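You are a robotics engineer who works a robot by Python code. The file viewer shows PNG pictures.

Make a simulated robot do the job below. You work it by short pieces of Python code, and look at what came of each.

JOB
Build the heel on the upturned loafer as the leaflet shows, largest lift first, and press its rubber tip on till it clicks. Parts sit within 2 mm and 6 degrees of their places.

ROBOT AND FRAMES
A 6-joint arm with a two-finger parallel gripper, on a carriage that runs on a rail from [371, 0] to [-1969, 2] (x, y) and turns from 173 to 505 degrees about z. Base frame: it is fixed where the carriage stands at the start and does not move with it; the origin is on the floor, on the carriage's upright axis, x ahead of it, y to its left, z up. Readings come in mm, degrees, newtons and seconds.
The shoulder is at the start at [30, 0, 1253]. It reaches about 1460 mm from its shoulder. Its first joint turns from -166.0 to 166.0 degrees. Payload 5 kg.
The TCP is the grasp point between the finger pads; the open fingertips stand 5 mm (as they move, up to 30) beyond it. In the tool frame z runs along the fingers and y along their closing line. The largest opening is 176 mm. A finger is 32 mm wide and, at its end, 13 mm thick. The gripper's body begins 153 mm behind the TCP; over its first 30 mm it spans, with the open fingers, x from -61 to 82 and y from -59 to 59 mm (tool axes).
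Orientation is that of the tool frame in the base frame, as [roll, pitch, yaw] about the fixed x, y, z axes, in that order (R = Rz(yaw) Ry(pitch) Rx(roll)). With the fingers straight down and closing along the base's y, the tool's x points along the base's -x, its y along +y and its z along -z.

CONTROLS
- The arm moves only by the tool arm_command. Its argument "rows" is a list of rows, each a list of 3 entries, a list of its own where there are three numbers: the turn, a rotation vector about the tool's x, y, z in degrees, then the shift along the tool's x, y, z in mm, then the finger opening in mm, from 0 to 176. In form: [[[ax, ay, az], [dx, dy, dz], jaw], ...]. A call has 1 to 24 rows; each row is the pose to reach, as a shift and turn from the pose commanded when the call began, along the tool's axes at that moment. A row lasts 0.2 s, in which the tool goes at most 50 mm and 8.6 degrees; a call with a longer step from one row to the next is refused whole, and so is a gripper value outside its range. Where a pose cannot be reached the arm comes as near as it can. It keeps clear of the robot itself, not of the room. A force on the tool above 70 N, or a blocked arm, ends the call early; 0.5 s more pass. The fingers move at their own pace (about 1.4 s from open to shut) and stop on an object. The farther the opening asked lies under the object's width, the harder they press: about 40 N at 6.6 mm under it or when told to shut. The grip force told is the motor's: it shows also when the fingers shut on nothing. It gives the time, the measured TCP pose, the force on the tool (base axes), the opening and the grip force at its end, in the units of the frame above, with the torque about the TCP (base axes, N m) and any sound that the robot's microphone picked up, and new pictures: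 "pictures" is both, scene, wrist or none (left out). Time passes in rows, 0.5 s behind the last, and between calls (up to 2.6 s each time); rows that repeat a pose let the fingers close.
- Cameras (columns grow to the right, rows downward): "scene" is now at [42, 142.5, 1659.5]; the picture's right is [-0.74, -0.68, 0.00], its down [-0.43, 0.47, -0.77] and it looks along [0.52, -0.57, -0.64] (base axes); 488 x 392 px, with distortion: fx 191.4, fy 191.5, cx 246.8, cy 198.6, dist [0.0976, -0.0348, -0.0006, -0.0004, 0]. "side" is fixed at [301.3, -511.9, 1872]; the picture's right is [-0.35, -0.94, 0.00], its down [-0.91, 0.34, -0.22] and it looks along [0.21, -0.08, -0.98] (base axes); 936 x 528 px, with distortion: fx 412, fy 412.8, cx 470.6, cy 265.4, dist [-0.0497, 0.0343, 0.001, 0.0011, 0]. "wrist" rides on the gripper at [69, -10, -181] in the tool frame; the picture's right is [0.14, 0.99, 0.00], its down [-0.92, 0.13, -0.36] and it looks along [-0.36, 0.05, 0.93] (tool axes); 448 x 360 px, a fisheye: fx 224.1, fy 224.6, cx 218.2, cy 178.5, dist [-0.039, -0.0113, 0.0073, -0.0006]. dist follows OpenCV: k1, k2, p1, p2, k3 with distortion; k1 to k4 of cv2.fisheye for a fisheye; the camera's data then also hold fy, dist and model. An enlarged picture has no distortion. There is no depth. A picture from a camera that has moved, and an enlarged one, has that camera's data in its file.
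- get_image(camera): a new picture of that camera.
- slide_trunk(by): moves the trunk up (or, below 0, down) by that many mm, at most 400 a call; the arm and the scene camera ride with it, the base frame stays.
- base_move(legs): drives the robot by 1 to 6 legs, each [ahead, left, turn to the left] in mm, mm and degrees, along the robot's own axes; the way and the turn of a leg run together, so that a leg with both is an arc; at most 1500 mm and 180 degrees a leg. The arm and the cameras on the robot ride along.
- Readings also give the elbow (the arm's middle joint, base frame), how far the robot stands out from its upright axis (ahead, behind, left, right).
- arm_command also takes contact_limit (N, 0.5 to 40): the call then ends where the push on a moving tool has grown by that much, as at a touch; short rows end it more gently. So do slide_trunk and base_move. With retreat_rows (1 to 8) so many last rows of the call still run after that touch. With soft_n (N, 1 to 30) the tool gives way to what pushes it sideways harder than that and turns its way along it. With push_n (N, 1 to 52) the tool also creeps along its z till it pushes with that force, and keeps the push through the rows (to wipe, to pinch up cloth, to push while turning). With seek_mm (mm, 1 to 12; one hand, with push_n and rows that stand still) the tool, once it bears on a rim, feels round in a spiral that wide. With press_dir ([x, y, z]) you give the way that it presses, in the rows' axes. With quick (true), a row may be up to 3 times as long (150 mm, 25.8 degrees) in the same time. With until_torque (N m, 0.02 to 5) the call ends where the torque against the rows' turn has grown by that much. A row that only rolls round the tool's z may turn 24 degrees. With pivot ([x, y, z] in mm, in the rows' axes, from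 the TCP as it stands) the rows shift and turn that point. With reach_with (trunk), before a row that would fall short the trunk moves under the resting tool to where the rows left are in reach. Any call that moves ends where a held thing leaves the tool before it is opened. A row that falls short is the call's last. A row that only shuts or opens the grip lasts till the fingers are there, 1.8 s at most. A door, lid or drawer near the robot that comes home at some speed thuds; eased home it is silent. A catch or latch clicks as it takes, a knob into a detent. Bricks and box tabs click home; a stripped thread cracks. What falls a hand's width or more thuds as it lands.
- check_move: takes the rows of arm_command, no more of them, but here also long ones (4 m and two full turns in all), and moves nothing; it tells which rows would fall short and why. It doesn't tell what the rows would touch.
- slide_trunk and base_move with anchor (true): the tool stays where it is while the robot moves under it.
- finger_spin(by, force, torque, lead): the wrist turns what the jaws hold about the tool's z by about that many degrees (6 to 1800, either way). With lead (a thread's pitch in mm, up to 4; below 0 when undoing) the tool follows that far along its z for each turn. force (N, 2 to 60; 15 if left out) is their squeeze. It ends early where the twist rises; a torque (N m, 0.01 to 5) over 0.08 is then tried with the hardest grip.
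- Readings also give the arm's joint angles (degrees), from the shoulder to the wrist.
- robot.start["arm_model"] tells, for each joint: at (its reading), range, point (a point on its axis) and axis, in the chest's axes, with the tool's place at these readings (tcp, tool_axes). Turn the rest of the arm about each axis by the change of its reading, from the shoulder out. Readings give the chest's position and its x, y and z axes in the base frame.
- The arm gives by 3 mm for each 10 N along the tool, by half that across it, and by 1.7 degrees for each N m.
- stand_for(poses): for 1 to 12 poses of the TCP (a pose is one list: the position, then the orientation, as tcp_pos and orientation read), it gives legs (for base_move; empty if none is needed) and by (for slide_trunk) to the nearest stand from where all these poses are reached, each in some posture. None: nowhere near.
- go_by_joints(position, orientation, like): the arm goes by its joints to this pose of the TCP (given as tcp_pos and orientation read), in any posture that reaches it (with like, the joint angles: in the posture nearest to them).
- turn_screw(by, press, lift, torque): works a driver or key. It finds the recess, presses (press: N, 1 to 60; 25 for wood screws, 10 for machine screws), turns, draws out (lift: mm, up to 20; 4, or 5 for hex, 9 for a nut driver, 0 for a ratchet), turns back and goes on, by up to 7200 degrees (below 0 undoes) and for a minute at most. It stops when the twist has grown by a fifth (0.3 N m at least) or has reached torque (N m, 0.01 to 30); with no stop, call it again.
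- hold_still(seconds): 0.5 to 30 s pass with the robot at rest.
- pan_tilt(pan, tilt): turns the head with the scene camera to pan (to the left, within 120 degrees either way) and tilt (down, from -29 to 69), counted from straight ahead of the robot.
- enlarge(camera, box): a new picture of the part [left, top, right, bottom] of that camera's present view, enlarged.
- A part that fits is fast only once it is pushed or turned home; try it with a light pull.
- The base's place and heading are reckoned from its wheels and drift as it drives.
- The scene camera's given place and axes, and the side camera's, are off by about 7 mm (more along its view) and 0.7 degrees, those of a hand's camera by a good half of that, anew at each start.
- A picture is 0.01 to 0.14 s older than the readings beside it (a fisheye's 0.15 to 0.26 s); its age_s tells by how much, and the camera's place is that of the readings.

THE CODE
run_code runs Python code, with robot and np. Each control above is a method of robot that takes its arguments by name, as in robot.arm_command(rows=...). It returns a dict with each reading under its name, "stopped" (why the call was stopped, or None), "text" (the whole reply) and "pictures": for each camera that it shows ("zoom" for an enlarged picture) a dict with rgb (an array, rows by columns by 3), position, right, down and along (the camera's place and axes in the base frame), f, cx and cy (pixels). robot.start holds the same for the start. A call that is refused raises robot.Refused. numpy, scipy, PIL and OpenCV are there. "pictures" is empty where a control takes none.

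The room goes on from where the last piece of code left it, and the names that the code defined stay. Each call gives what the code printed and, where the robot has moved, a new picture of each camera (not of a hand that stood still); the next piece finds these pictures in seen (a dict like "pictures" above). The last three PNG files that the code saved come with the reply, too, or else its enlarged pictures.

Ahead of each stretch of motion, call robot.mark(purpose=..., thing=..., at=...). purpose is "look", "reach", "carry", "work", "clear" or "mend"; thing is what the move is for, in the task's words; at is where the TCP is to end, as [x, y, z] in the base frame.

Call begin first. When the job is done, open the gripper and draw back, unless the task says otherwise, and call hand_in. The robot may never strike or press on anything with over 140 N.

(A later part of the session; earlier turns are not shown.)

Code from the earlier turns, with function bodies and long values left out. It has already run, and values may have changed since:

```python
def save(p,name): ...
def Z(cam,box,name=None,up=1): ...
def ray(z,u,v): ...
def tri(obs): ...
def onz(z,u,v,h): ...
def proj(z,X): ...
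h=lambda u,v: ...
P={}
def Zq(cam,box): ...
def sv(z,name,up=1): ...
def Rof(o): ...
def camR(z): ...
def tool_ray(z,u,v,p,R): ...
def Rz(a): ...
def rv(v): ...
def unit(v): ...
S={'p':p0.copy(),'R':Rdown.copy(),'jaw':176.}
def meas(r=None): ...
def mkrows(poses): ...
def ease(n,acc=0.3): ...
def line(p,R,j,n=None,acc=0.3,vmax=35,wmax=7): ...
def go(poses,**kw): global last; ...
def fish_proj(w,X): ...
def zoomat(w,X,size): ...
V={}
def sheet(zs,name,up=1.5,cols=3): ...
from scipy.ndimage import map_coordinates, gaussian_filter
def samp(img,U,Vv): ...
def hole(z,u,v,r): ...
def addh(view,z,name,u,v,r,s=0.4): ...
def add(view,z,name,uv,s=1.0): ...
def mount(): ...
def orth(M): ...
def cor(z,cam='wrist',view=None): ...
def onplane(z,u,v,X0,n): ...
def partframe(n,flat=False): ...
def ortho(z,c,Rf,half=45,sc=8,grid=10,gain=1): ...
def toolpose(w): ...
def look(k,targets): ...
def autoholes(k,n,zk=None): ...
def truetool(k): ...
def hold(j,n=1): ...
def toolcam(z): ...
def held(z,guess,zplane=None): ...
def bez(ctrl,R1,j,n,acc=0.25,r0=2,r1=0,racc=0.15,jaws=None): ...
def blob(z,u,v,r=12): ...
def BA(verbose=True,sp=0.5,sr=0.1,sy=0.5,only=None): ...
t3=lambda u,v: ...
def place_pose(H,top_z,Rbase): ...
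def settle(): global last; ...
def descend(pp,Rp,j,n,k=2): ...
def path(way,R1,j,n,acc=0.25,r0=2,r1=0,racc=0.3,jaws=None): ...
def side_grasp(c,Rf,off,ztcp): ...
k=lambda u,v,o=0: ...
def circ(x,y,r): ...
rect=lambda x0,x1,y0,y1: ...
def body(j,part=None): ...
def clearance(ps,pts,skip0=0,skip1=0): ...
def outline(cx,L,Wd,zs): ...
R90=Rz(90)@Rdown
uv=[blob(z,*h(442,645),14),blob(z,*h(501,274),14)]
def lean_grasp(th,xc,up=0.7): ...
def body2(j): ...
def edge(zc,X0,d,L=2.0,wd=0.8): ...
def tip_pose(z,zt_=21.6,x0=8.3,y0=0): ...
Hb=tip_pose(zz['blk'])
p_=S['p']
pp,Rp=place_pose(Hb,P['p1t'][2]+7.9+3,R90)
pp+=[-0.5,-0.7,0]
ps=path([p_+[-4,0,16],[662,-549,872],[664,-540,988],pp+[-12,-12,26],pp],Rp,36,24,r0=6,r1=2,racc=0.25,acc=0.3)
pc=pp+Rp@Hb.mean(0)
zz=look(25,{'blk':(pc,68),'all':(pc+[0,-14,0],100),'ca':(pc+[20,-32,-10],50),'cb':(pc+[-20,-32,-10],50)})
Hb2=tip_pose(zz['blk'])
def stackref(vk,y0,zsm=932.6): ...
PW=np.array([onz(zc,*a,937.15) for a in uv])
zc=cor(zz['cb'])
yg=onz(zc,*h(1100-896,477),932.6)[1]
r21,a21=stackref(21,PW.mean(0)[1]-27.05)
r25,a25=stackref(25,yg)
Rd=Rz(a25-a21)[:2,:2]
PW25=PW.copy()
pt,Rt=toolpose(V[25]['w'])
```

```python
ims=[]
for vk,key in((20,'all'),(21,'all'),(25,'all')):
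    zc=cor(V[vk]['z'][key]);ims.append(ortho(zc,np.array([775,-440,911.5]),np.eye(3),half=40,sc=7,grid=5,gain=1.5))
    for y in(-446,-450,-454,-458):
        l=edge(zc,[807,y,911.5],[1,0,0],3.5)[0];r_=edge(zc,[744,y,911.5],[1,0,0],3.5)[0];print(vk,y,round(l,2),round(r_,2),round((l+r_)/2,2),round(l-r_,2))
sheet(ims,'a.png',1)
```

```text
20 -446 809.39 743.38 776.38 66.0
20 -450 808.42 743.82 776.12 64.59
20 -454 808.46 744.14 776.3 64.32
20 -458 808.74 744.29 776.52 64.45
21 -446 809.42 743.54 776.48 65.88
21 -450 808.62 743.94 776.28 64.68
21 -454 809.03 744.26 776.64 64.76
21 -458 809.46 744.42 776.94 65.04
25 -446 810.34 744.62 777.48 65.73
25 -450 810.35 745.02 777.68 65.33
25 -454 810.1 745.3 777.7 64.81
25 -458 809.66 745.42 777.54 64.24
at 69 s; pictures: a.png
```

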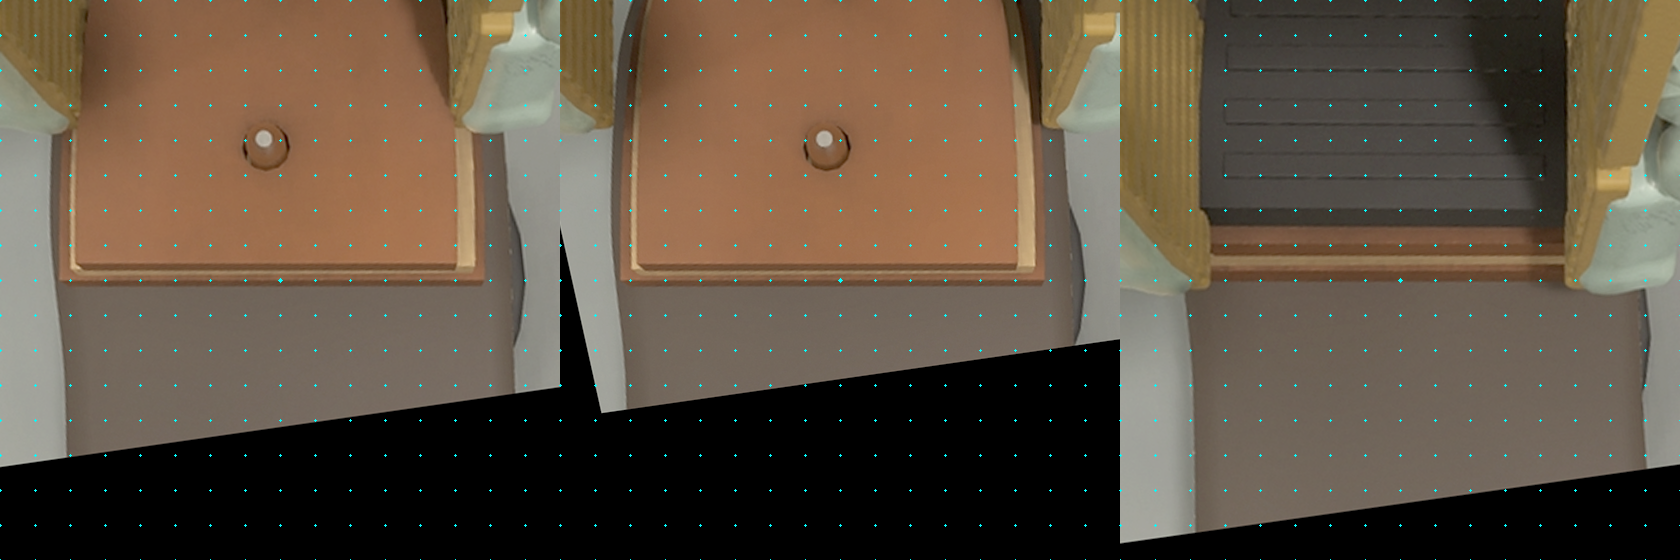

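```python
PW25[:,0]=PW[:,0]+1.05
P['p1t'],P['p2t']=PW25[0].copy(),PW25[1].copy()
S['p'],S['R']=toolpose(V[25]['w'])
pp,Rp=place_pose(Hb,932.6+7.9-0.7,R90);print(pp,pp-S['p'])
robot.mark(purpose='carry',thing='rubber tip',at=pp.tolist())
go(descend(pp,Rp,36,8,2),contact_limit=5)
settle()
pc=pp+Rp@Hb.mean(0)
zz=look(26,{'blk':(pc,68),'all':(pc+[0,-14,0],100),'ca':(pc+[20,-32,-10],50),'cb':(pc+[-20,-32,-10],50)})
sv(255*(zz['all']['rgb']/255.)**.7,'b.png',2.5)
Hb2=tip_pose(zz['blk']);print(Hb2)
sv(Zq('scene',[195,175,257,225])['rgb'][90:240,120:290],'c.png',6)
sv(Zq('side',[335,160,425,220]),'a.png',1.3)
```

```text
[ 775.59 -432.34  961.4 ] [ 0.62  0.15 -7.92]
time: 71.2
tcp_pos: [775.7, -434.1, 964.5]
orientation: [179.8, 0.2, -89.5]
ft_force: [-1.1, -0.5, 4.6]
wrist_torque: [0.08, 0.02, 0.01]
finger_gap: 44.8
finger_force: 39.1
joint angles: [30.2, 50.5, 0.0, 90.0, 0.1, 39.7, -120.8]
elbow: [484.7, -267.4, 1628.1]
joints allow a turn about the tool's z of: [290.0, -50.0]
trunk travel left (down, up): [-220.0, 130.0]
robot x, y, heading: [0.7, -1.4, -0.1]
stands out: [849.0, 2200.0, 350.0, 523.0]
chest position: [0.3, -0.5, 1252.5]
chest axes: [[1.0, 0.0, 0.0001], [0.0, 1.0, 0.0], [-0.0001, 0.0, 1.0]]
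head pan, tilt: [-47.5, 39.6]
meas-cmd [ 0.11 -1.76  3.1 ] [0.2  0.2  0.21]
F [-0.68, 0.4, 4.59] T [0.05, 0.0, 0.01] gap 44.8 39.3 []
view 26 tool [ 775.94 -432.46  964.33] cam-cmd [ 0.35 -0.12  2.93] [0.09 0.11 0.3 ] cam-read [ 0.24  1.64 -0.17]
flat x 8.19 slope deg -0.32 sd 0.01 length 54.34
[[-22.81 -26.81 -30.81 -34.81 -38.81]
 [ -0.5    0.06  -0.26   0.02  -0.24]
 [ 42.43  40.84  37.31  34.93  28.44]]
[[-30.81  -0.24  21.6 ]
 [ -6.81  -0.11  21.6 ]]
at 72 s; pictures: scene, wrist, side, b.png, c.png, a.png
```

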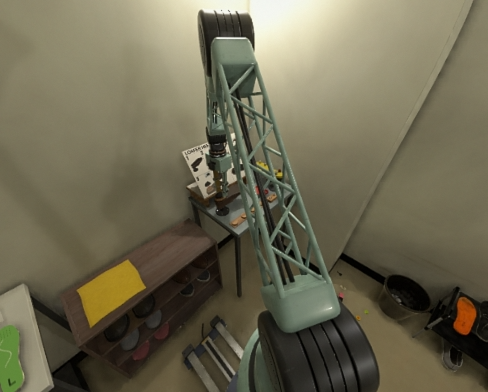

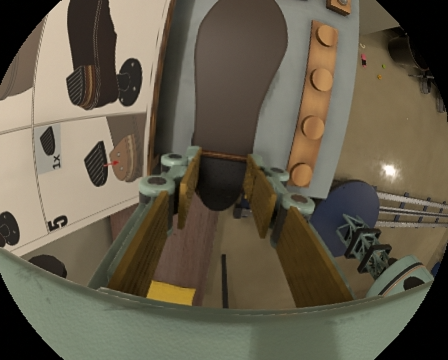

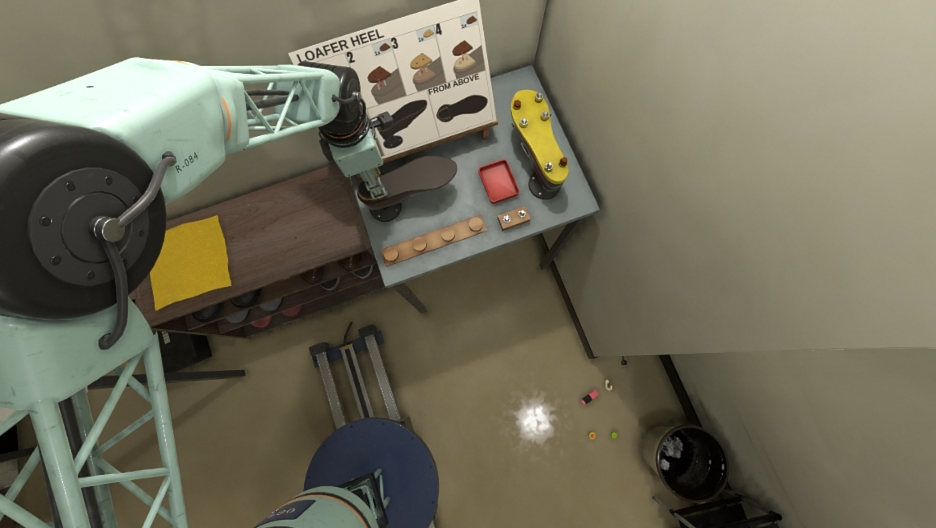

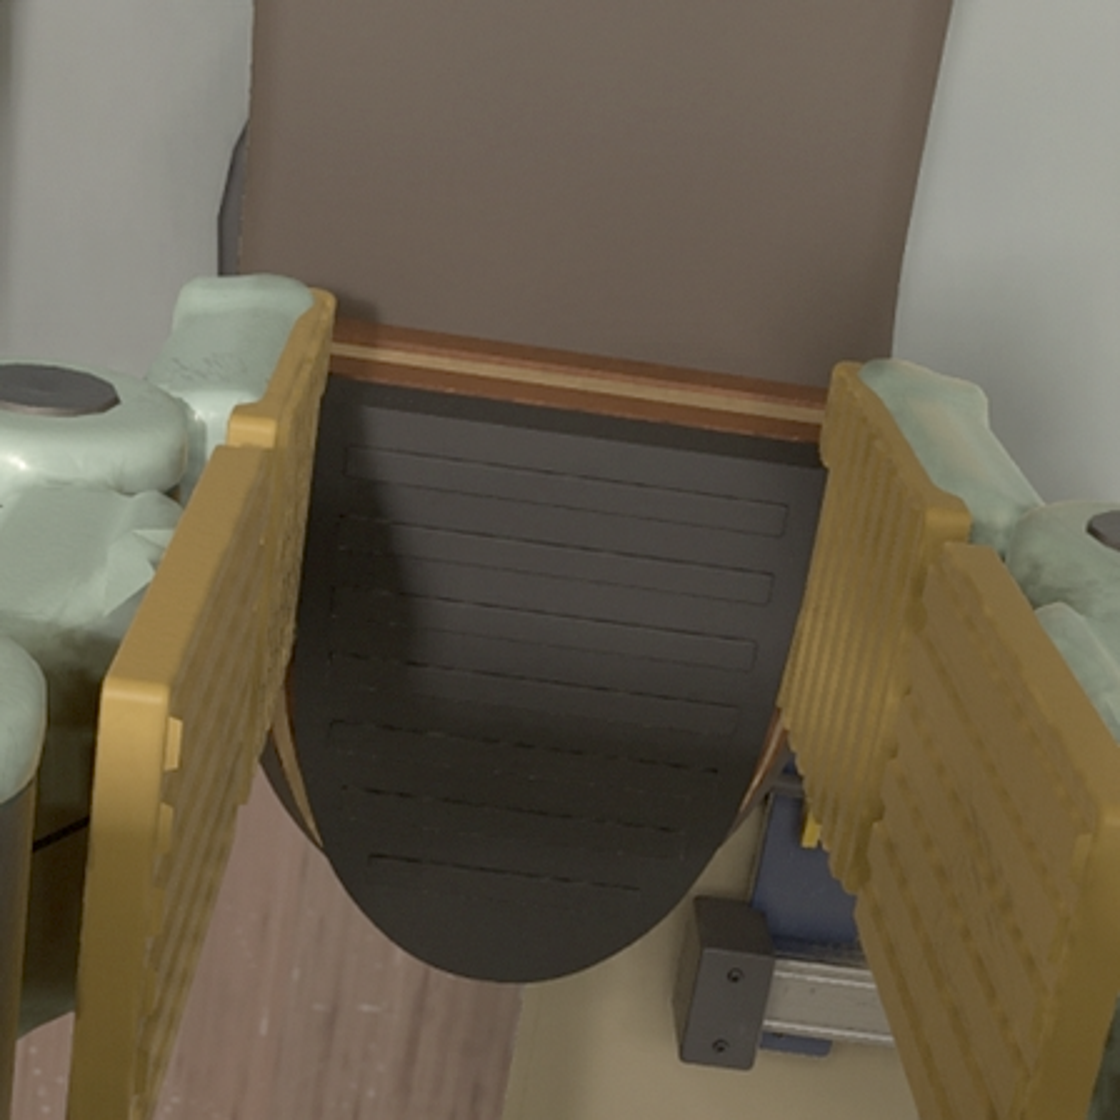

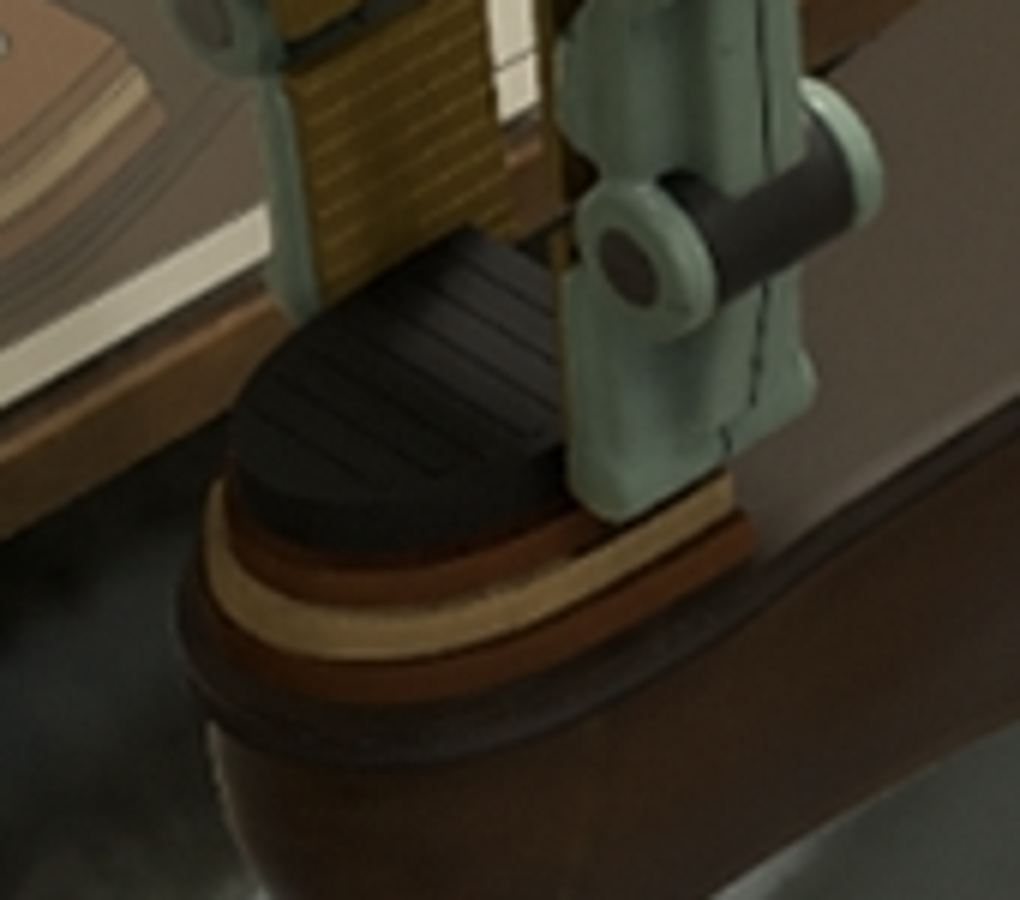

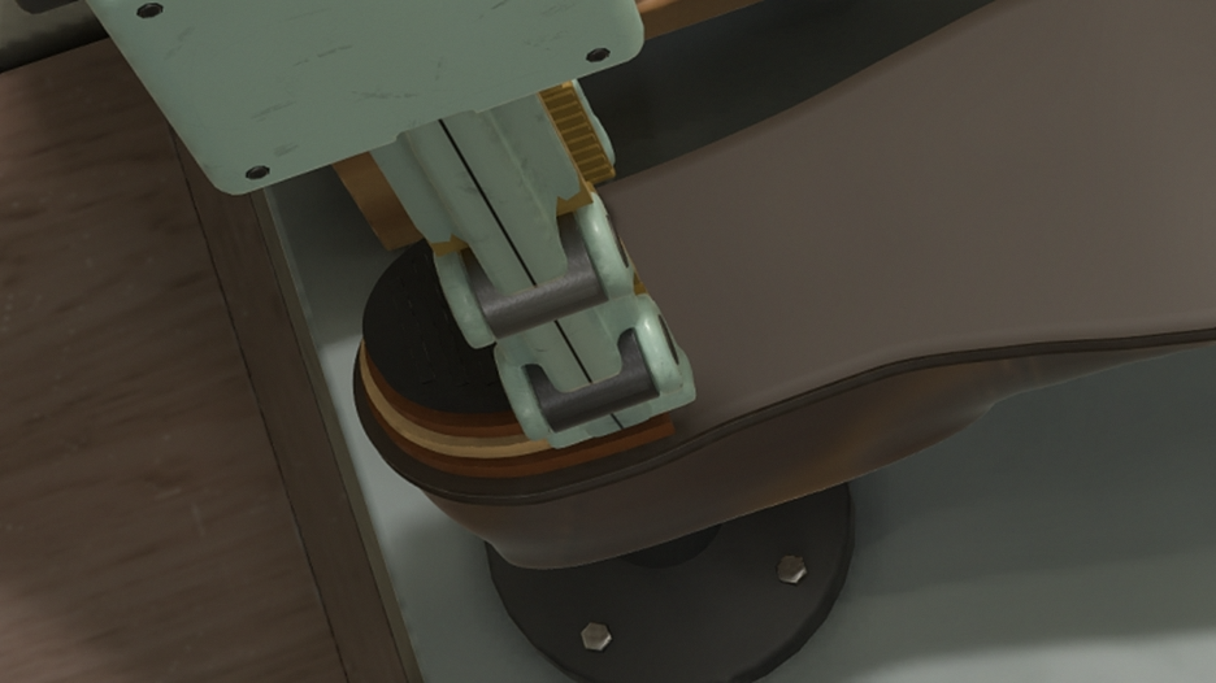

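```python
robot.mark(purpose='work',thing='rubber tip',at=[pp[0],pp[1],962.0])
Sp=S['p'].copy()
r=go([(Sp-[0,0,i],S['R'],36) for i in range(1,9)],contact_limit=30)
settle()
zz=look(27,{'blk':(pc,68),'all':(pc+[0,-14,0],100),'ca':(pc+[20,-32,-10],50),'cb':(pc+[-20,-32,-10],50)})
sv(255*(zz['all']['rgb']/255.)**.7,'b.png',2.5)
Hb2=tip_pose(zz['blk']);print(Hb2)
sv(Zq('scene',[195,175,257,225])['rgb'][90:240,120:290],'c.png',6)
```

```text
time: 73.7
tcp_pos: [776.1, -432.8, 964.6]
orientation: [-179.9, -0.2, -89.5]
ft_force: [-4.2, 2.1, 24.0]
wrist_torque: [-0.01, -0.01, 0.05]
finger_gap: 44.8
finger_force: 39.0
joint angles: [30.1, 50.5, 0.0, 90.2, -0.1, 39.2, -120.7]
elbow: [484.7, -267.4, 1628.1]
joints allow a turn about the tool's z of: [290.0, -50.0]
trunk travel left (down, up): [-220.0, 130.0]
robot x, y, heading: [0.7, -1.4, -0.1]
stands out: [847.0, 2200.0, 351.0, 522.0]
chest position: [-0.4, 1.0, 1253.7]
chest axes: [[1.0, 0.0, 0.0009], [0.0, 1.0, -0.0005], [-0.0009, 0.0005, 1.0]]
head pan, tilt: [-47.5, 39.6]
heard: snap
meas-cmd [ 0.51 -0.46 11.2 ] [-0.2  -0.1   0.21]
F [-3.85, 2.91, 23.01] T [0.01, -0.02, 0.0] gap 44.8 39.0 []
view 27 tool [ 774.96 -432.35  962.35] cam-cmd [-0.63 -0.01  8.95] [-0.18 -0.19  0.4 ] cam-read [-1.14  0.45 -2.15]
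flat x 8.14 slope deg -0.52 sd 0.029 length 54.38
[[-22.86 -26.86 -30.86 -34.86 -38.86]
 [ -0.78  -0.16  -0.4   -0.86  -0.22]
 [ 42.98  41.67  37.6   34.92  28.48]]
[[-30.86  -0.4   21.6 ]
 [ -6.86  -0.18  21.6 ]]
at 74 s; pictures: scene, wrist, side, b.png, c.png
```

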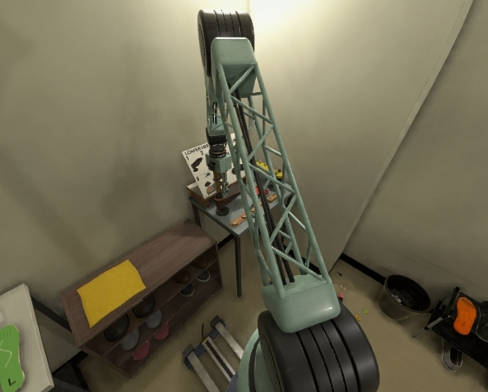

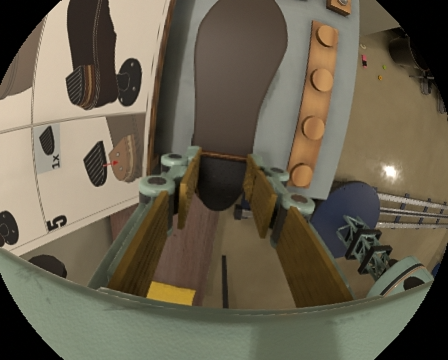

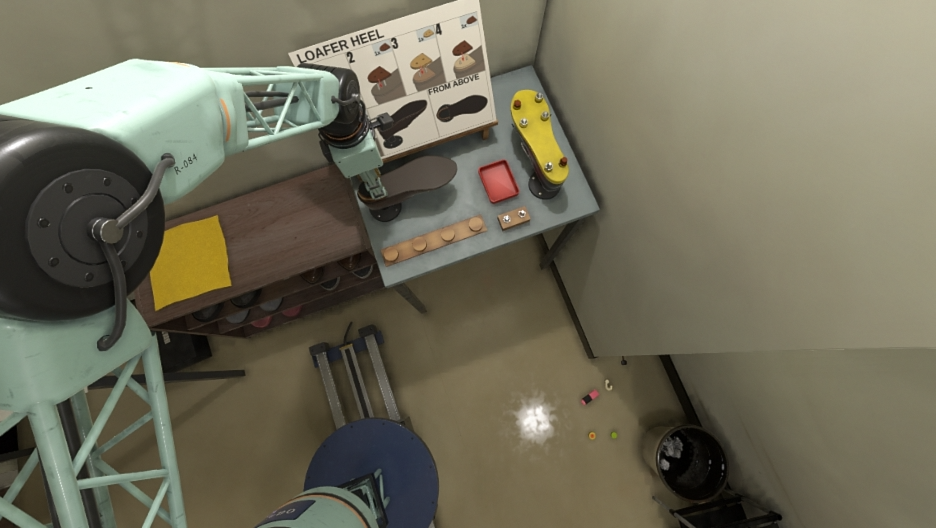

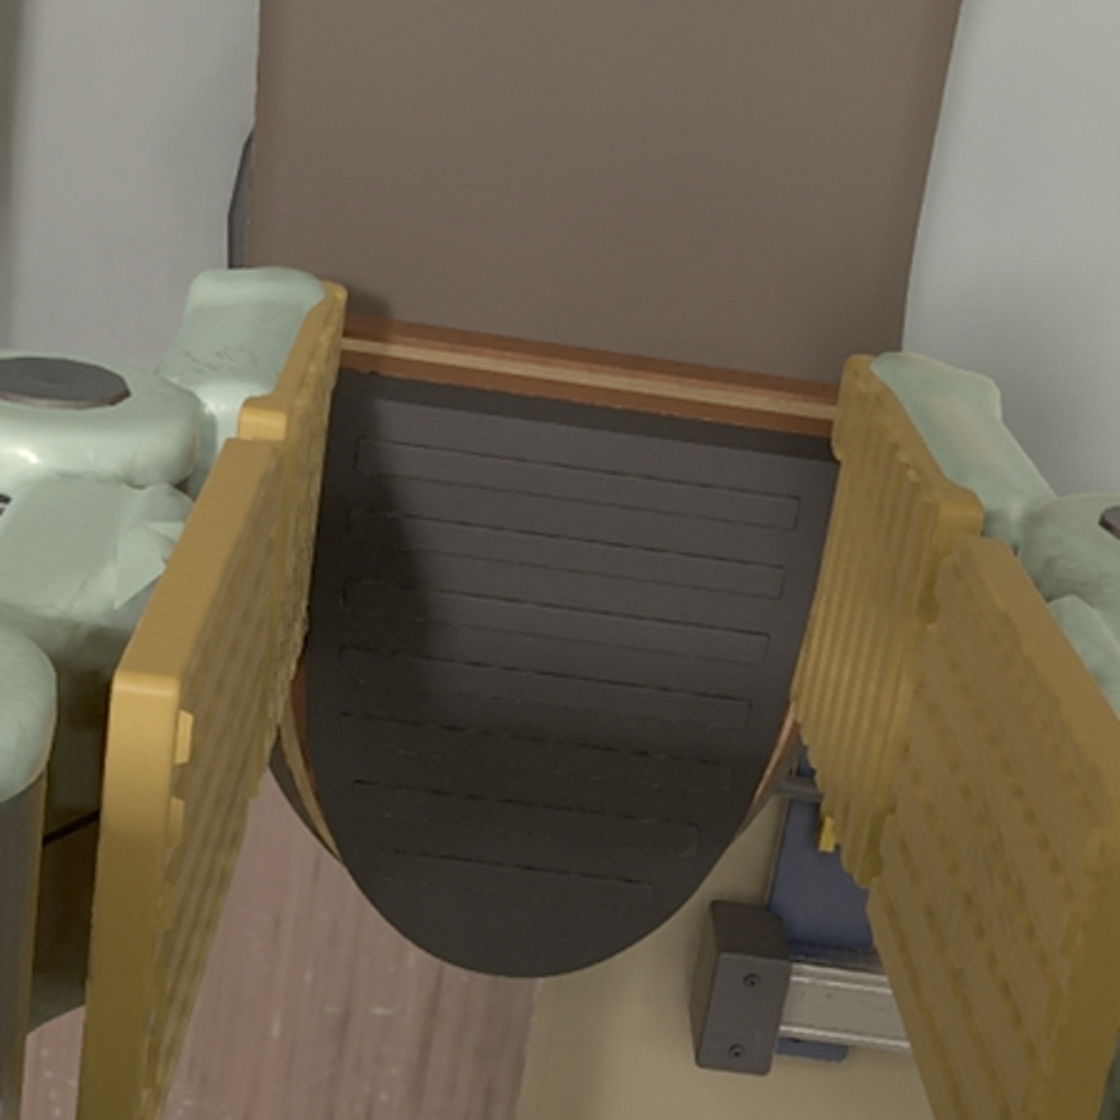

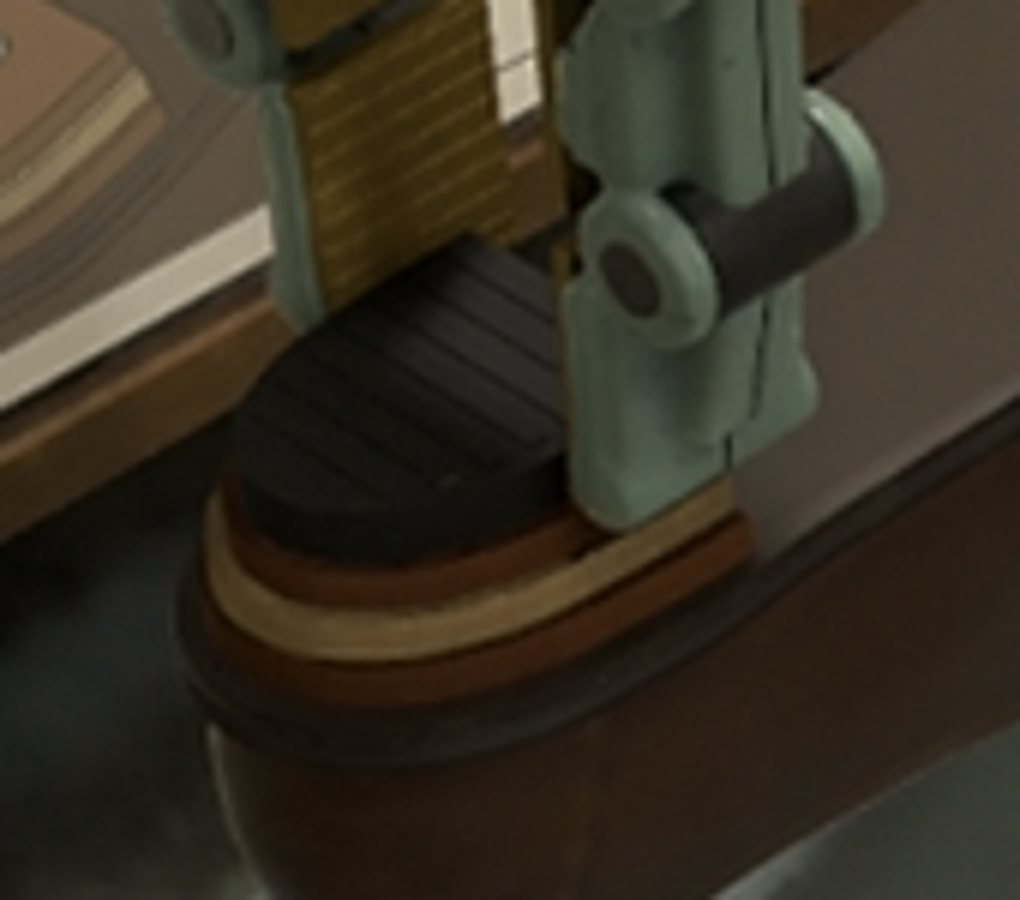

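```python
robot.mark(purpose='work',thing='rubber tip',at=[pp[0],pp[1],964.3])
Sp=S['p'].copy();tgt=Sp.copy();tgt[2]=964.3
r=go(line(tgt,S['R'],36,n=6,acc=0.4))
settle()
zz=look(28,{'blk':(pc,68),'all':(pc+[0,-14,0],100)})
sv(255*(zz['all']['rgb']/255.)**.7,'b.png',2.5)
Hb2=tip_pose(zz['blk'])
```

```text
time: 75.5
tcp_pos: [776.2, -432.9, 964.6]
orientation: [180.0, -0.1, -89.5]
ft_force: [-1.8, 1.3, -2.5]
wrist_torque: [-0.02, -0.13, 0.01]
finger_gap: 44.8
finger_force: 38.8
joint angles: [30.1, 50.4, 0.0, 90.3, 0.0, 39.3, -120.7]
elbow: [488.5, -264.9, 1630.6]
joints allow a turn about the tool's z of: [290.0, -50.0]
trunk travel left (down, up): [-220.0, 130.0]
robot x, y, heading: [0.7, -1.4, -0.1]
stands out: [847.0, 2200.0, 350.0, 523.0]
chest position: [0.3, 0.7, 1252.9]
chest axes: [[1.0, 0.0, 0.0], [0.0, 1.0, 0.0], [0.0, 0.0, 1.0]]
head pan, tilt: [-47.5, 39.6]
meas-cmd [ 0.61 -0.56  0.3 ] [-0.1  -0.    0.21]
F [-2.55, 2.35, -2.16] T [-0.03, -0.14, -0.02] gap 44.8 39.1 []
view 28 tool [ 775.55 -432.28  963.31] cam-cmd [-0.05  0.06 -0.99] [ 0.12 -0.18  0.28] cam-read [-0.65  0.62 -1.29]
flat x 8.16 slope deg -0.47 sd 0.025 length 54.3
[[-22.84 -26.84 -30.84 -34.84 -38.84]
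 [ -0.78  -0.2   -0.44  -0.26  -0.24]
 [ 42.91  41.52  37.6   33.64  28.36]]
at 76 s; pictures: scene, wrist, side, b.png
```

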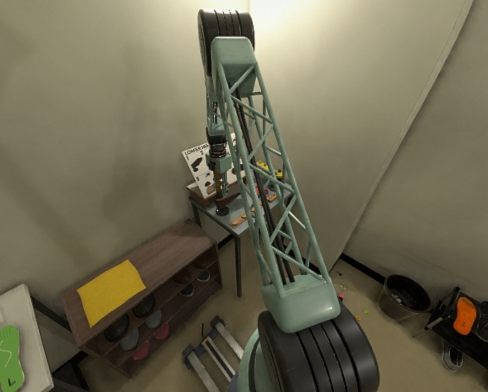

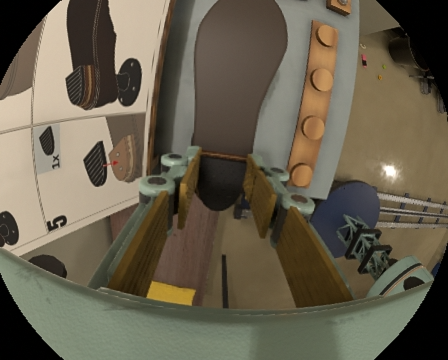

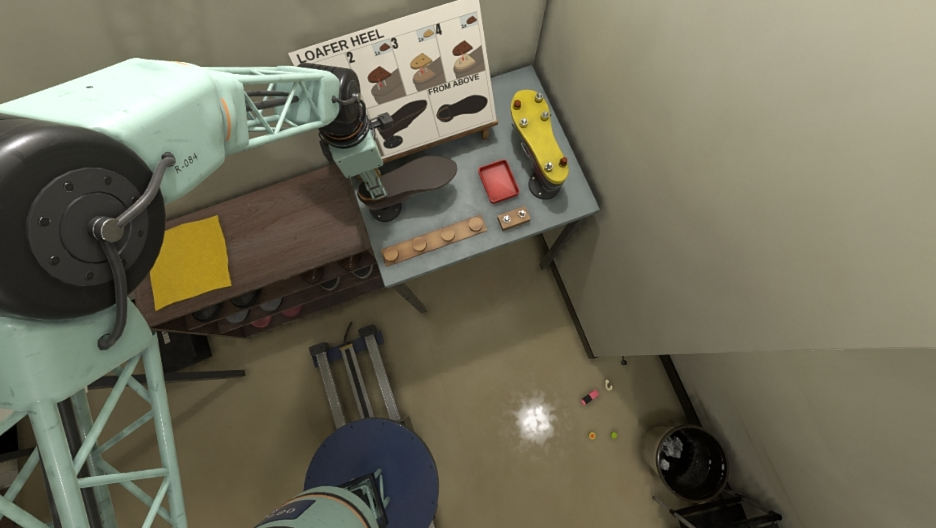

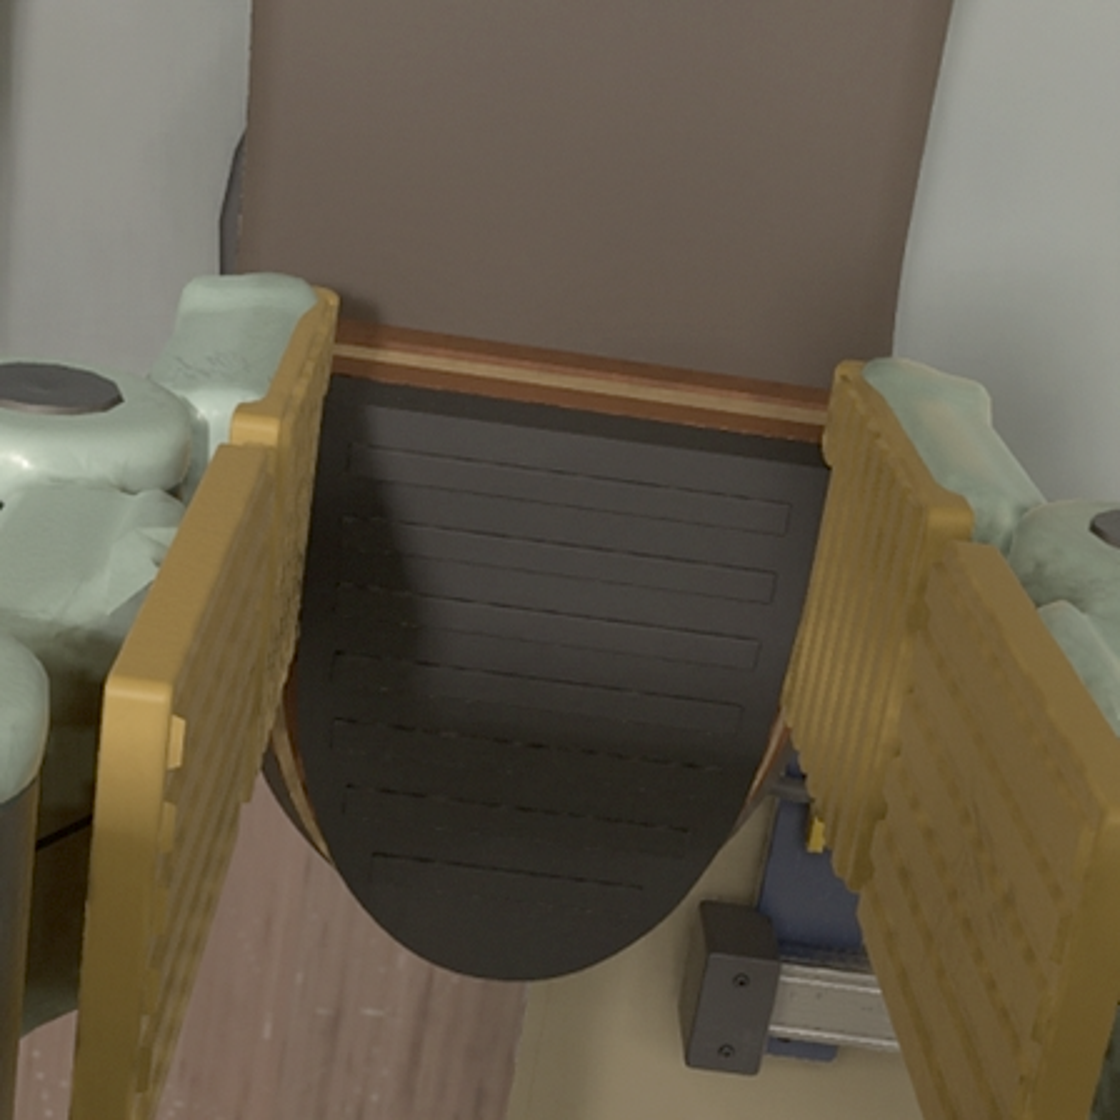

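```python
r=go(line(S['p']+[0,0,1.3],S['R'],36,n=2))
settle()
zz=look(29,{'all':(pc+[0,-14,0],100)})
sv(255*(zz['all']['rgb']/255.)**.7,'b.png',2.5)
```

```text
time: 76.5
tcp_pos: [776.1, -432.9, 964.6]
orientation: [180.0, -0.1, -89.5]
ft_force: [-0.7, 0.0, -8.1]
wrist_torque: [-0.03, -0.17, 0.0]
finger_gap: 44.8
finger_force: 39.2
joint angles: [30.2, 50.4, 0.0, 90.4, 0.0, 39.2, -120.8]
elbow: [488.7, -266.4, 1634.0]
joints allow a turn about the tool's z of: [290.0, -50.0]
trunk travel left (down, up): [-220.0, 130.0]
robot x, y, heading: [0.7, -1.4, -0.1]
stands out: [847.0, 2200.0, 350.0, 523.0]
chest position: [0.6, 0.5, 1253.0]
chest axes: [[1.0, -0.0001, -0.0002], [0.0001, 1.0, 0.0002], [0.0002, -0.0002, 1.0]]
head pan, tilt: [-47.5, 39.6]
meas-cmd [ 0.51 -0.56 -1.  ] [-0.1  -0.    0.21]
F [-0.43, 0.65, -8.33] T [-0.02, -0.15, 0.04] gap 44.8 39.5 []
view 29 tool [ 775.51 -432.25  963.41] cam-cmd [-0.09  0.09 -2.19] [ 0.12 -0.25  0.28] cam-read [-0.59  0.65 -1.19]
at 77 s; pictures: scene, wrist, side, b.png
```

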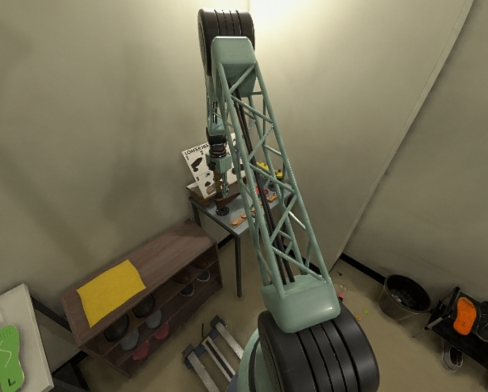

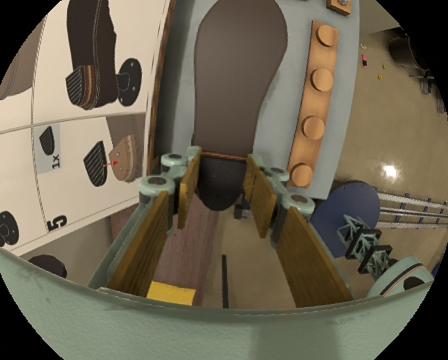

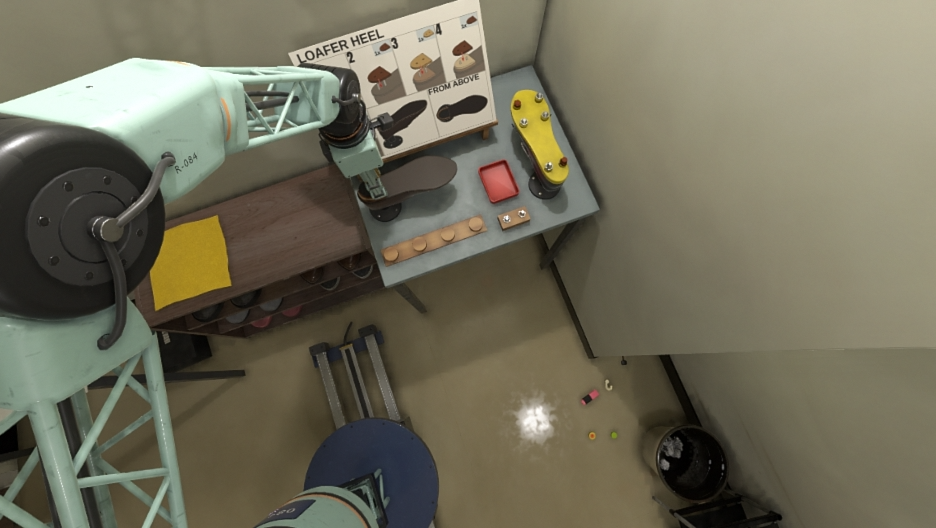

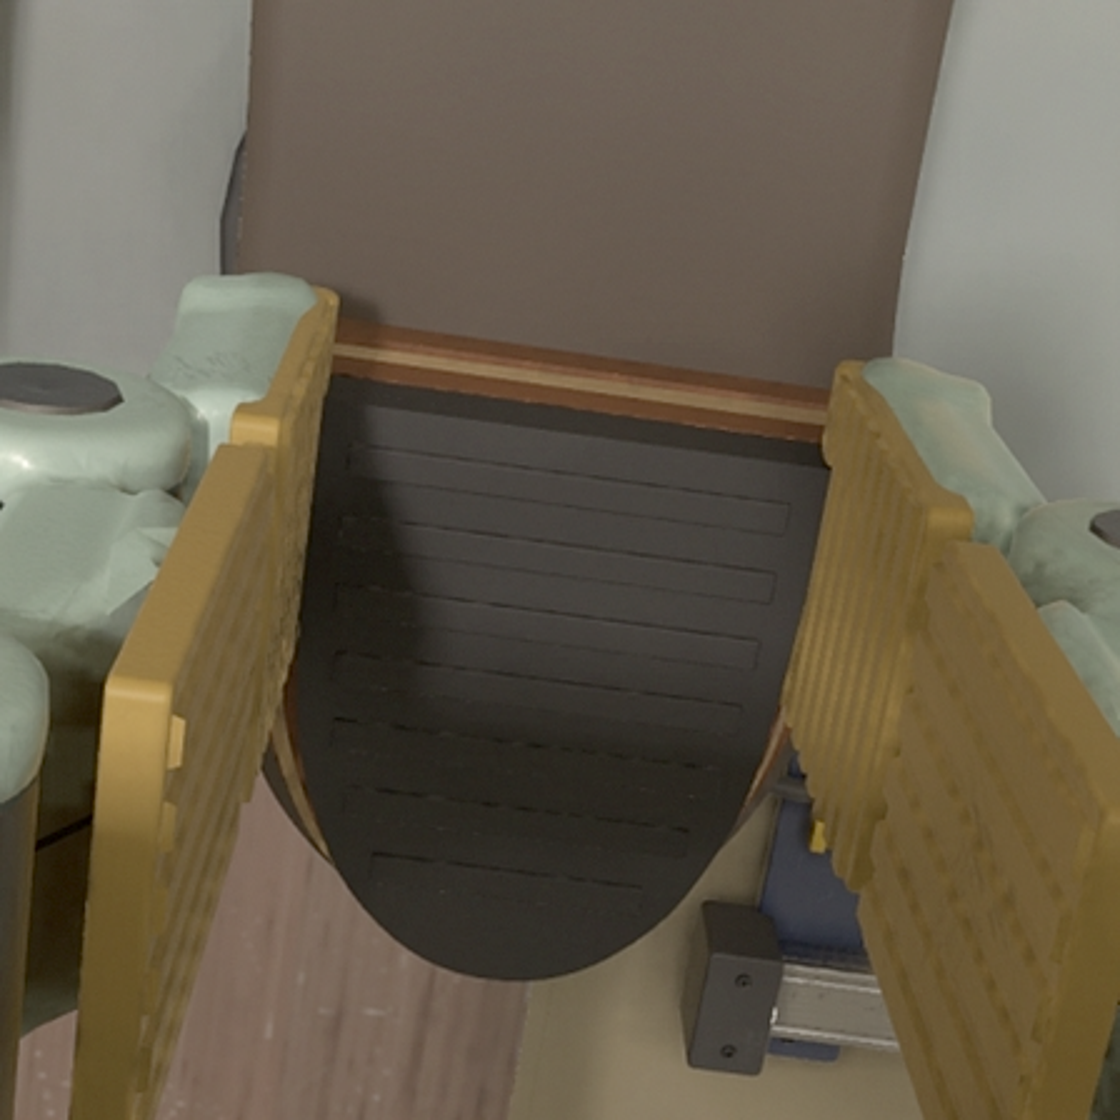

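```python
pe=np.array([690,-455,1090.])
robot.mark(purpose='clear',thing='rubber tip',at=pe.tolist())
q=S['p']-[0,0,1.5]
go([(q,S['R'],60),(q,S['R'],60)])
ps=bez([S['p']+[0,0,90],pe],S['R'],110,10,acc=0.4,r0=0,jaws=[60]*3+[110]*7)
go(ps);settle()
zz=look(30,{'heel':([776,-413,930],56)})
sv(255*(zz['heel']['rgb']/255.)**.7,'a.png',2.5)
sv(Zq('scene',[195,175,257,225]),'b.png',2)
sv(ortho(cor(zz['heel']),np.array([776,-413,932.6]),np.eye(3),half=42,sc=10,gain=1.5),'c.png')
```

```text
time: 77.8
tcp_pos: [776.0, -432.5, 964.0]
orientation: [-179.9, -0.1, -89.5]
ft_force: [-0.6, -0.1, -0.9]
wrist_torque: [-0.03, -0.01, -0.01]
finger_gap: 59.9
finger_force: 0.2
joint angles: [30.2, 50.3, 0.0, 90.3, 0.1, 39.3, -120.8]
elbow: [487.0, -264.0, 1634.5]
joints allow a turn about the tool's z of: [290.0, -50.0]
trunk travel left (down, up): [-220.0, 130.0]
robot x, y, heading: [0.7, -1.4, -0.1]
stands out: [847.0, 2200.0, 350.0, 523.0]
chest position: [0.3, 0.7, 1253.1]
chest axes: [[1.0, 0.0, 0.0], [0.0, 1.0, 0.0], [0.0, 0.0, 1.0]]
head pan, tilt: [-47.5, 39.6]
meas-cmd [ 0.41 -0.16 -0.1 ] [-0.1  -0.1   0.21]
len 165 max step 23.1 0.0
time: 80.3
tcp_pos: [689.0, -455.4, 1090.9]
orientation: [-179.9, -0.3, -89.5]
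ft_force: [-0.4, -0.2, 1.2]
wrist_torque: [-0.06, 0.0, 0.02]
finger_gap: 109.9
finger_force: 0.1
joint angles: [34.6, 38.8, 0.0, 97.1, -0.2, 44.0, -125.1]
elbow: [394.1, -252.3, 1731.5]
joints allow a turn about the tool's z of: [290.0, -40.0]
trunk travel left (down, up): [-220.0, 130.0]
robot x, y, heading: [0.7, -1.4, -0.1]
stands out: [776.0, 2200.0, 350.0, 545.0]
chest position: [0.2, 0.8, 1253.0]
chest axes: [[1.0, 0.0, 0.0001], [0.0, 1.0, -0.0001], [-0.0001, 0.0001, 1.0]]
head pan, tilt: [-47.5, 39.6]
meas-cmd [-1.  -0.4  0.9] [-0.3  -0.1   0.21]
F [-0.02, -0.43, -0.13] T [0.0, 0.0, -0.02] gap 109.9 0.2 []
view 30 tool [ 690.53 -454.38 1092.04] cam-cmd [0.53 0.62 2.04] [-0.12 -0.04  0.46] cam-read [1.53 1.12 1.14]
at 81 s; pictures: scene, wrist, side, a.png, b.png, c.png
```

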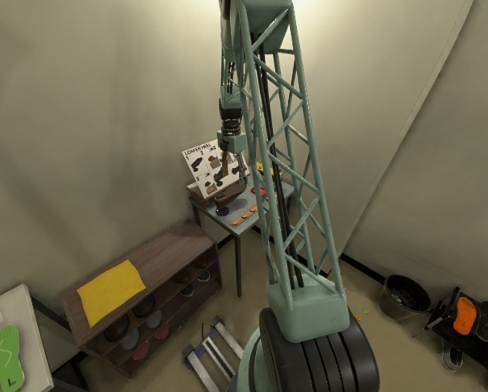

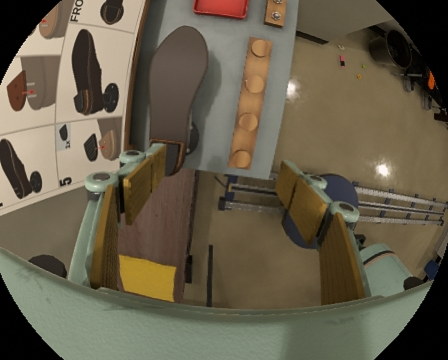

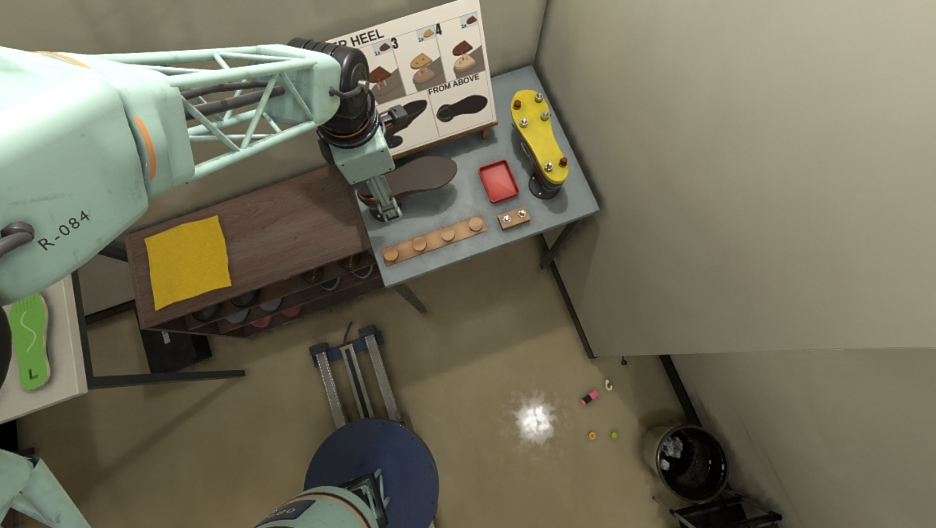

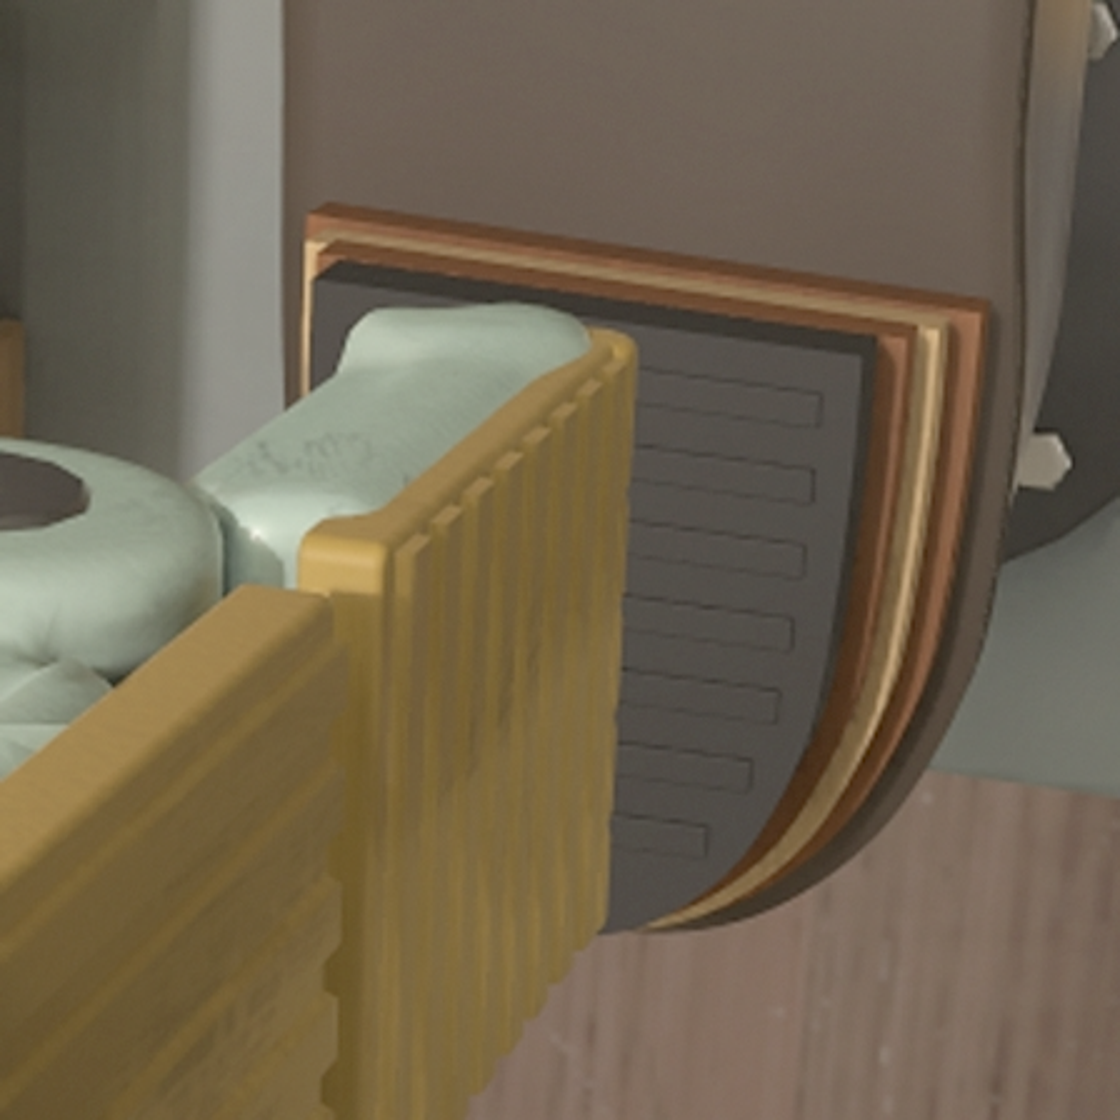

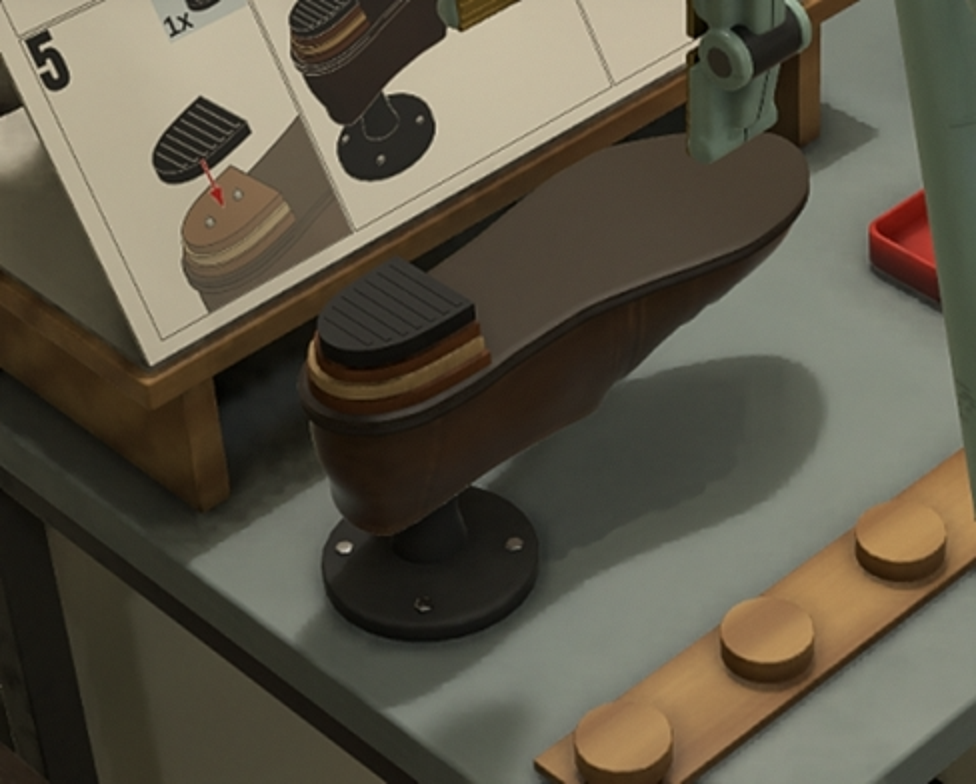

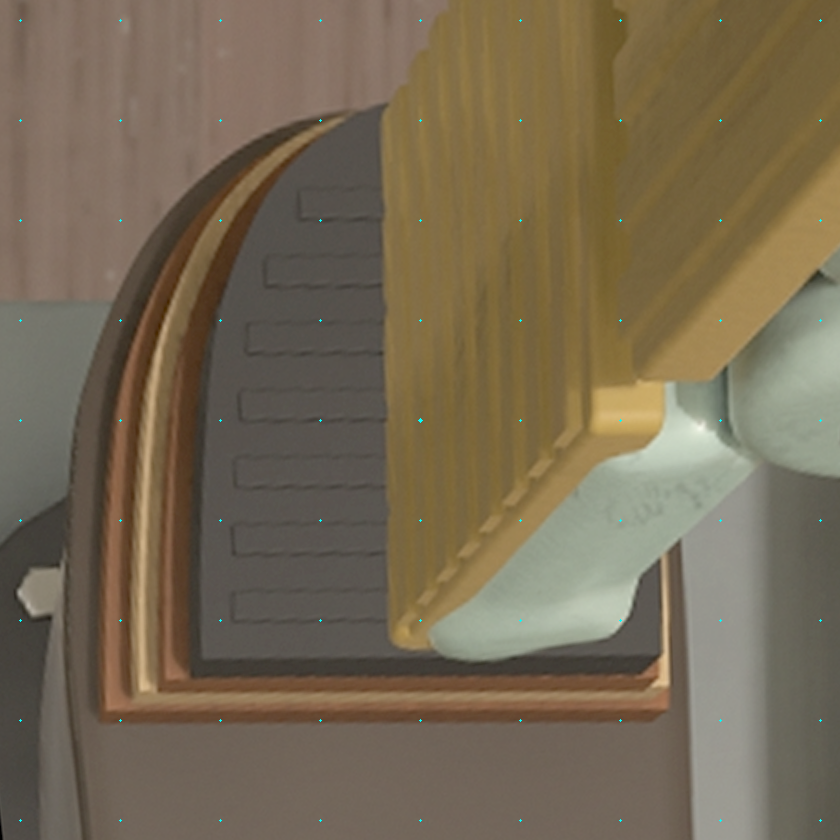

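Request:
hand_in()

```text
Handed in.
```

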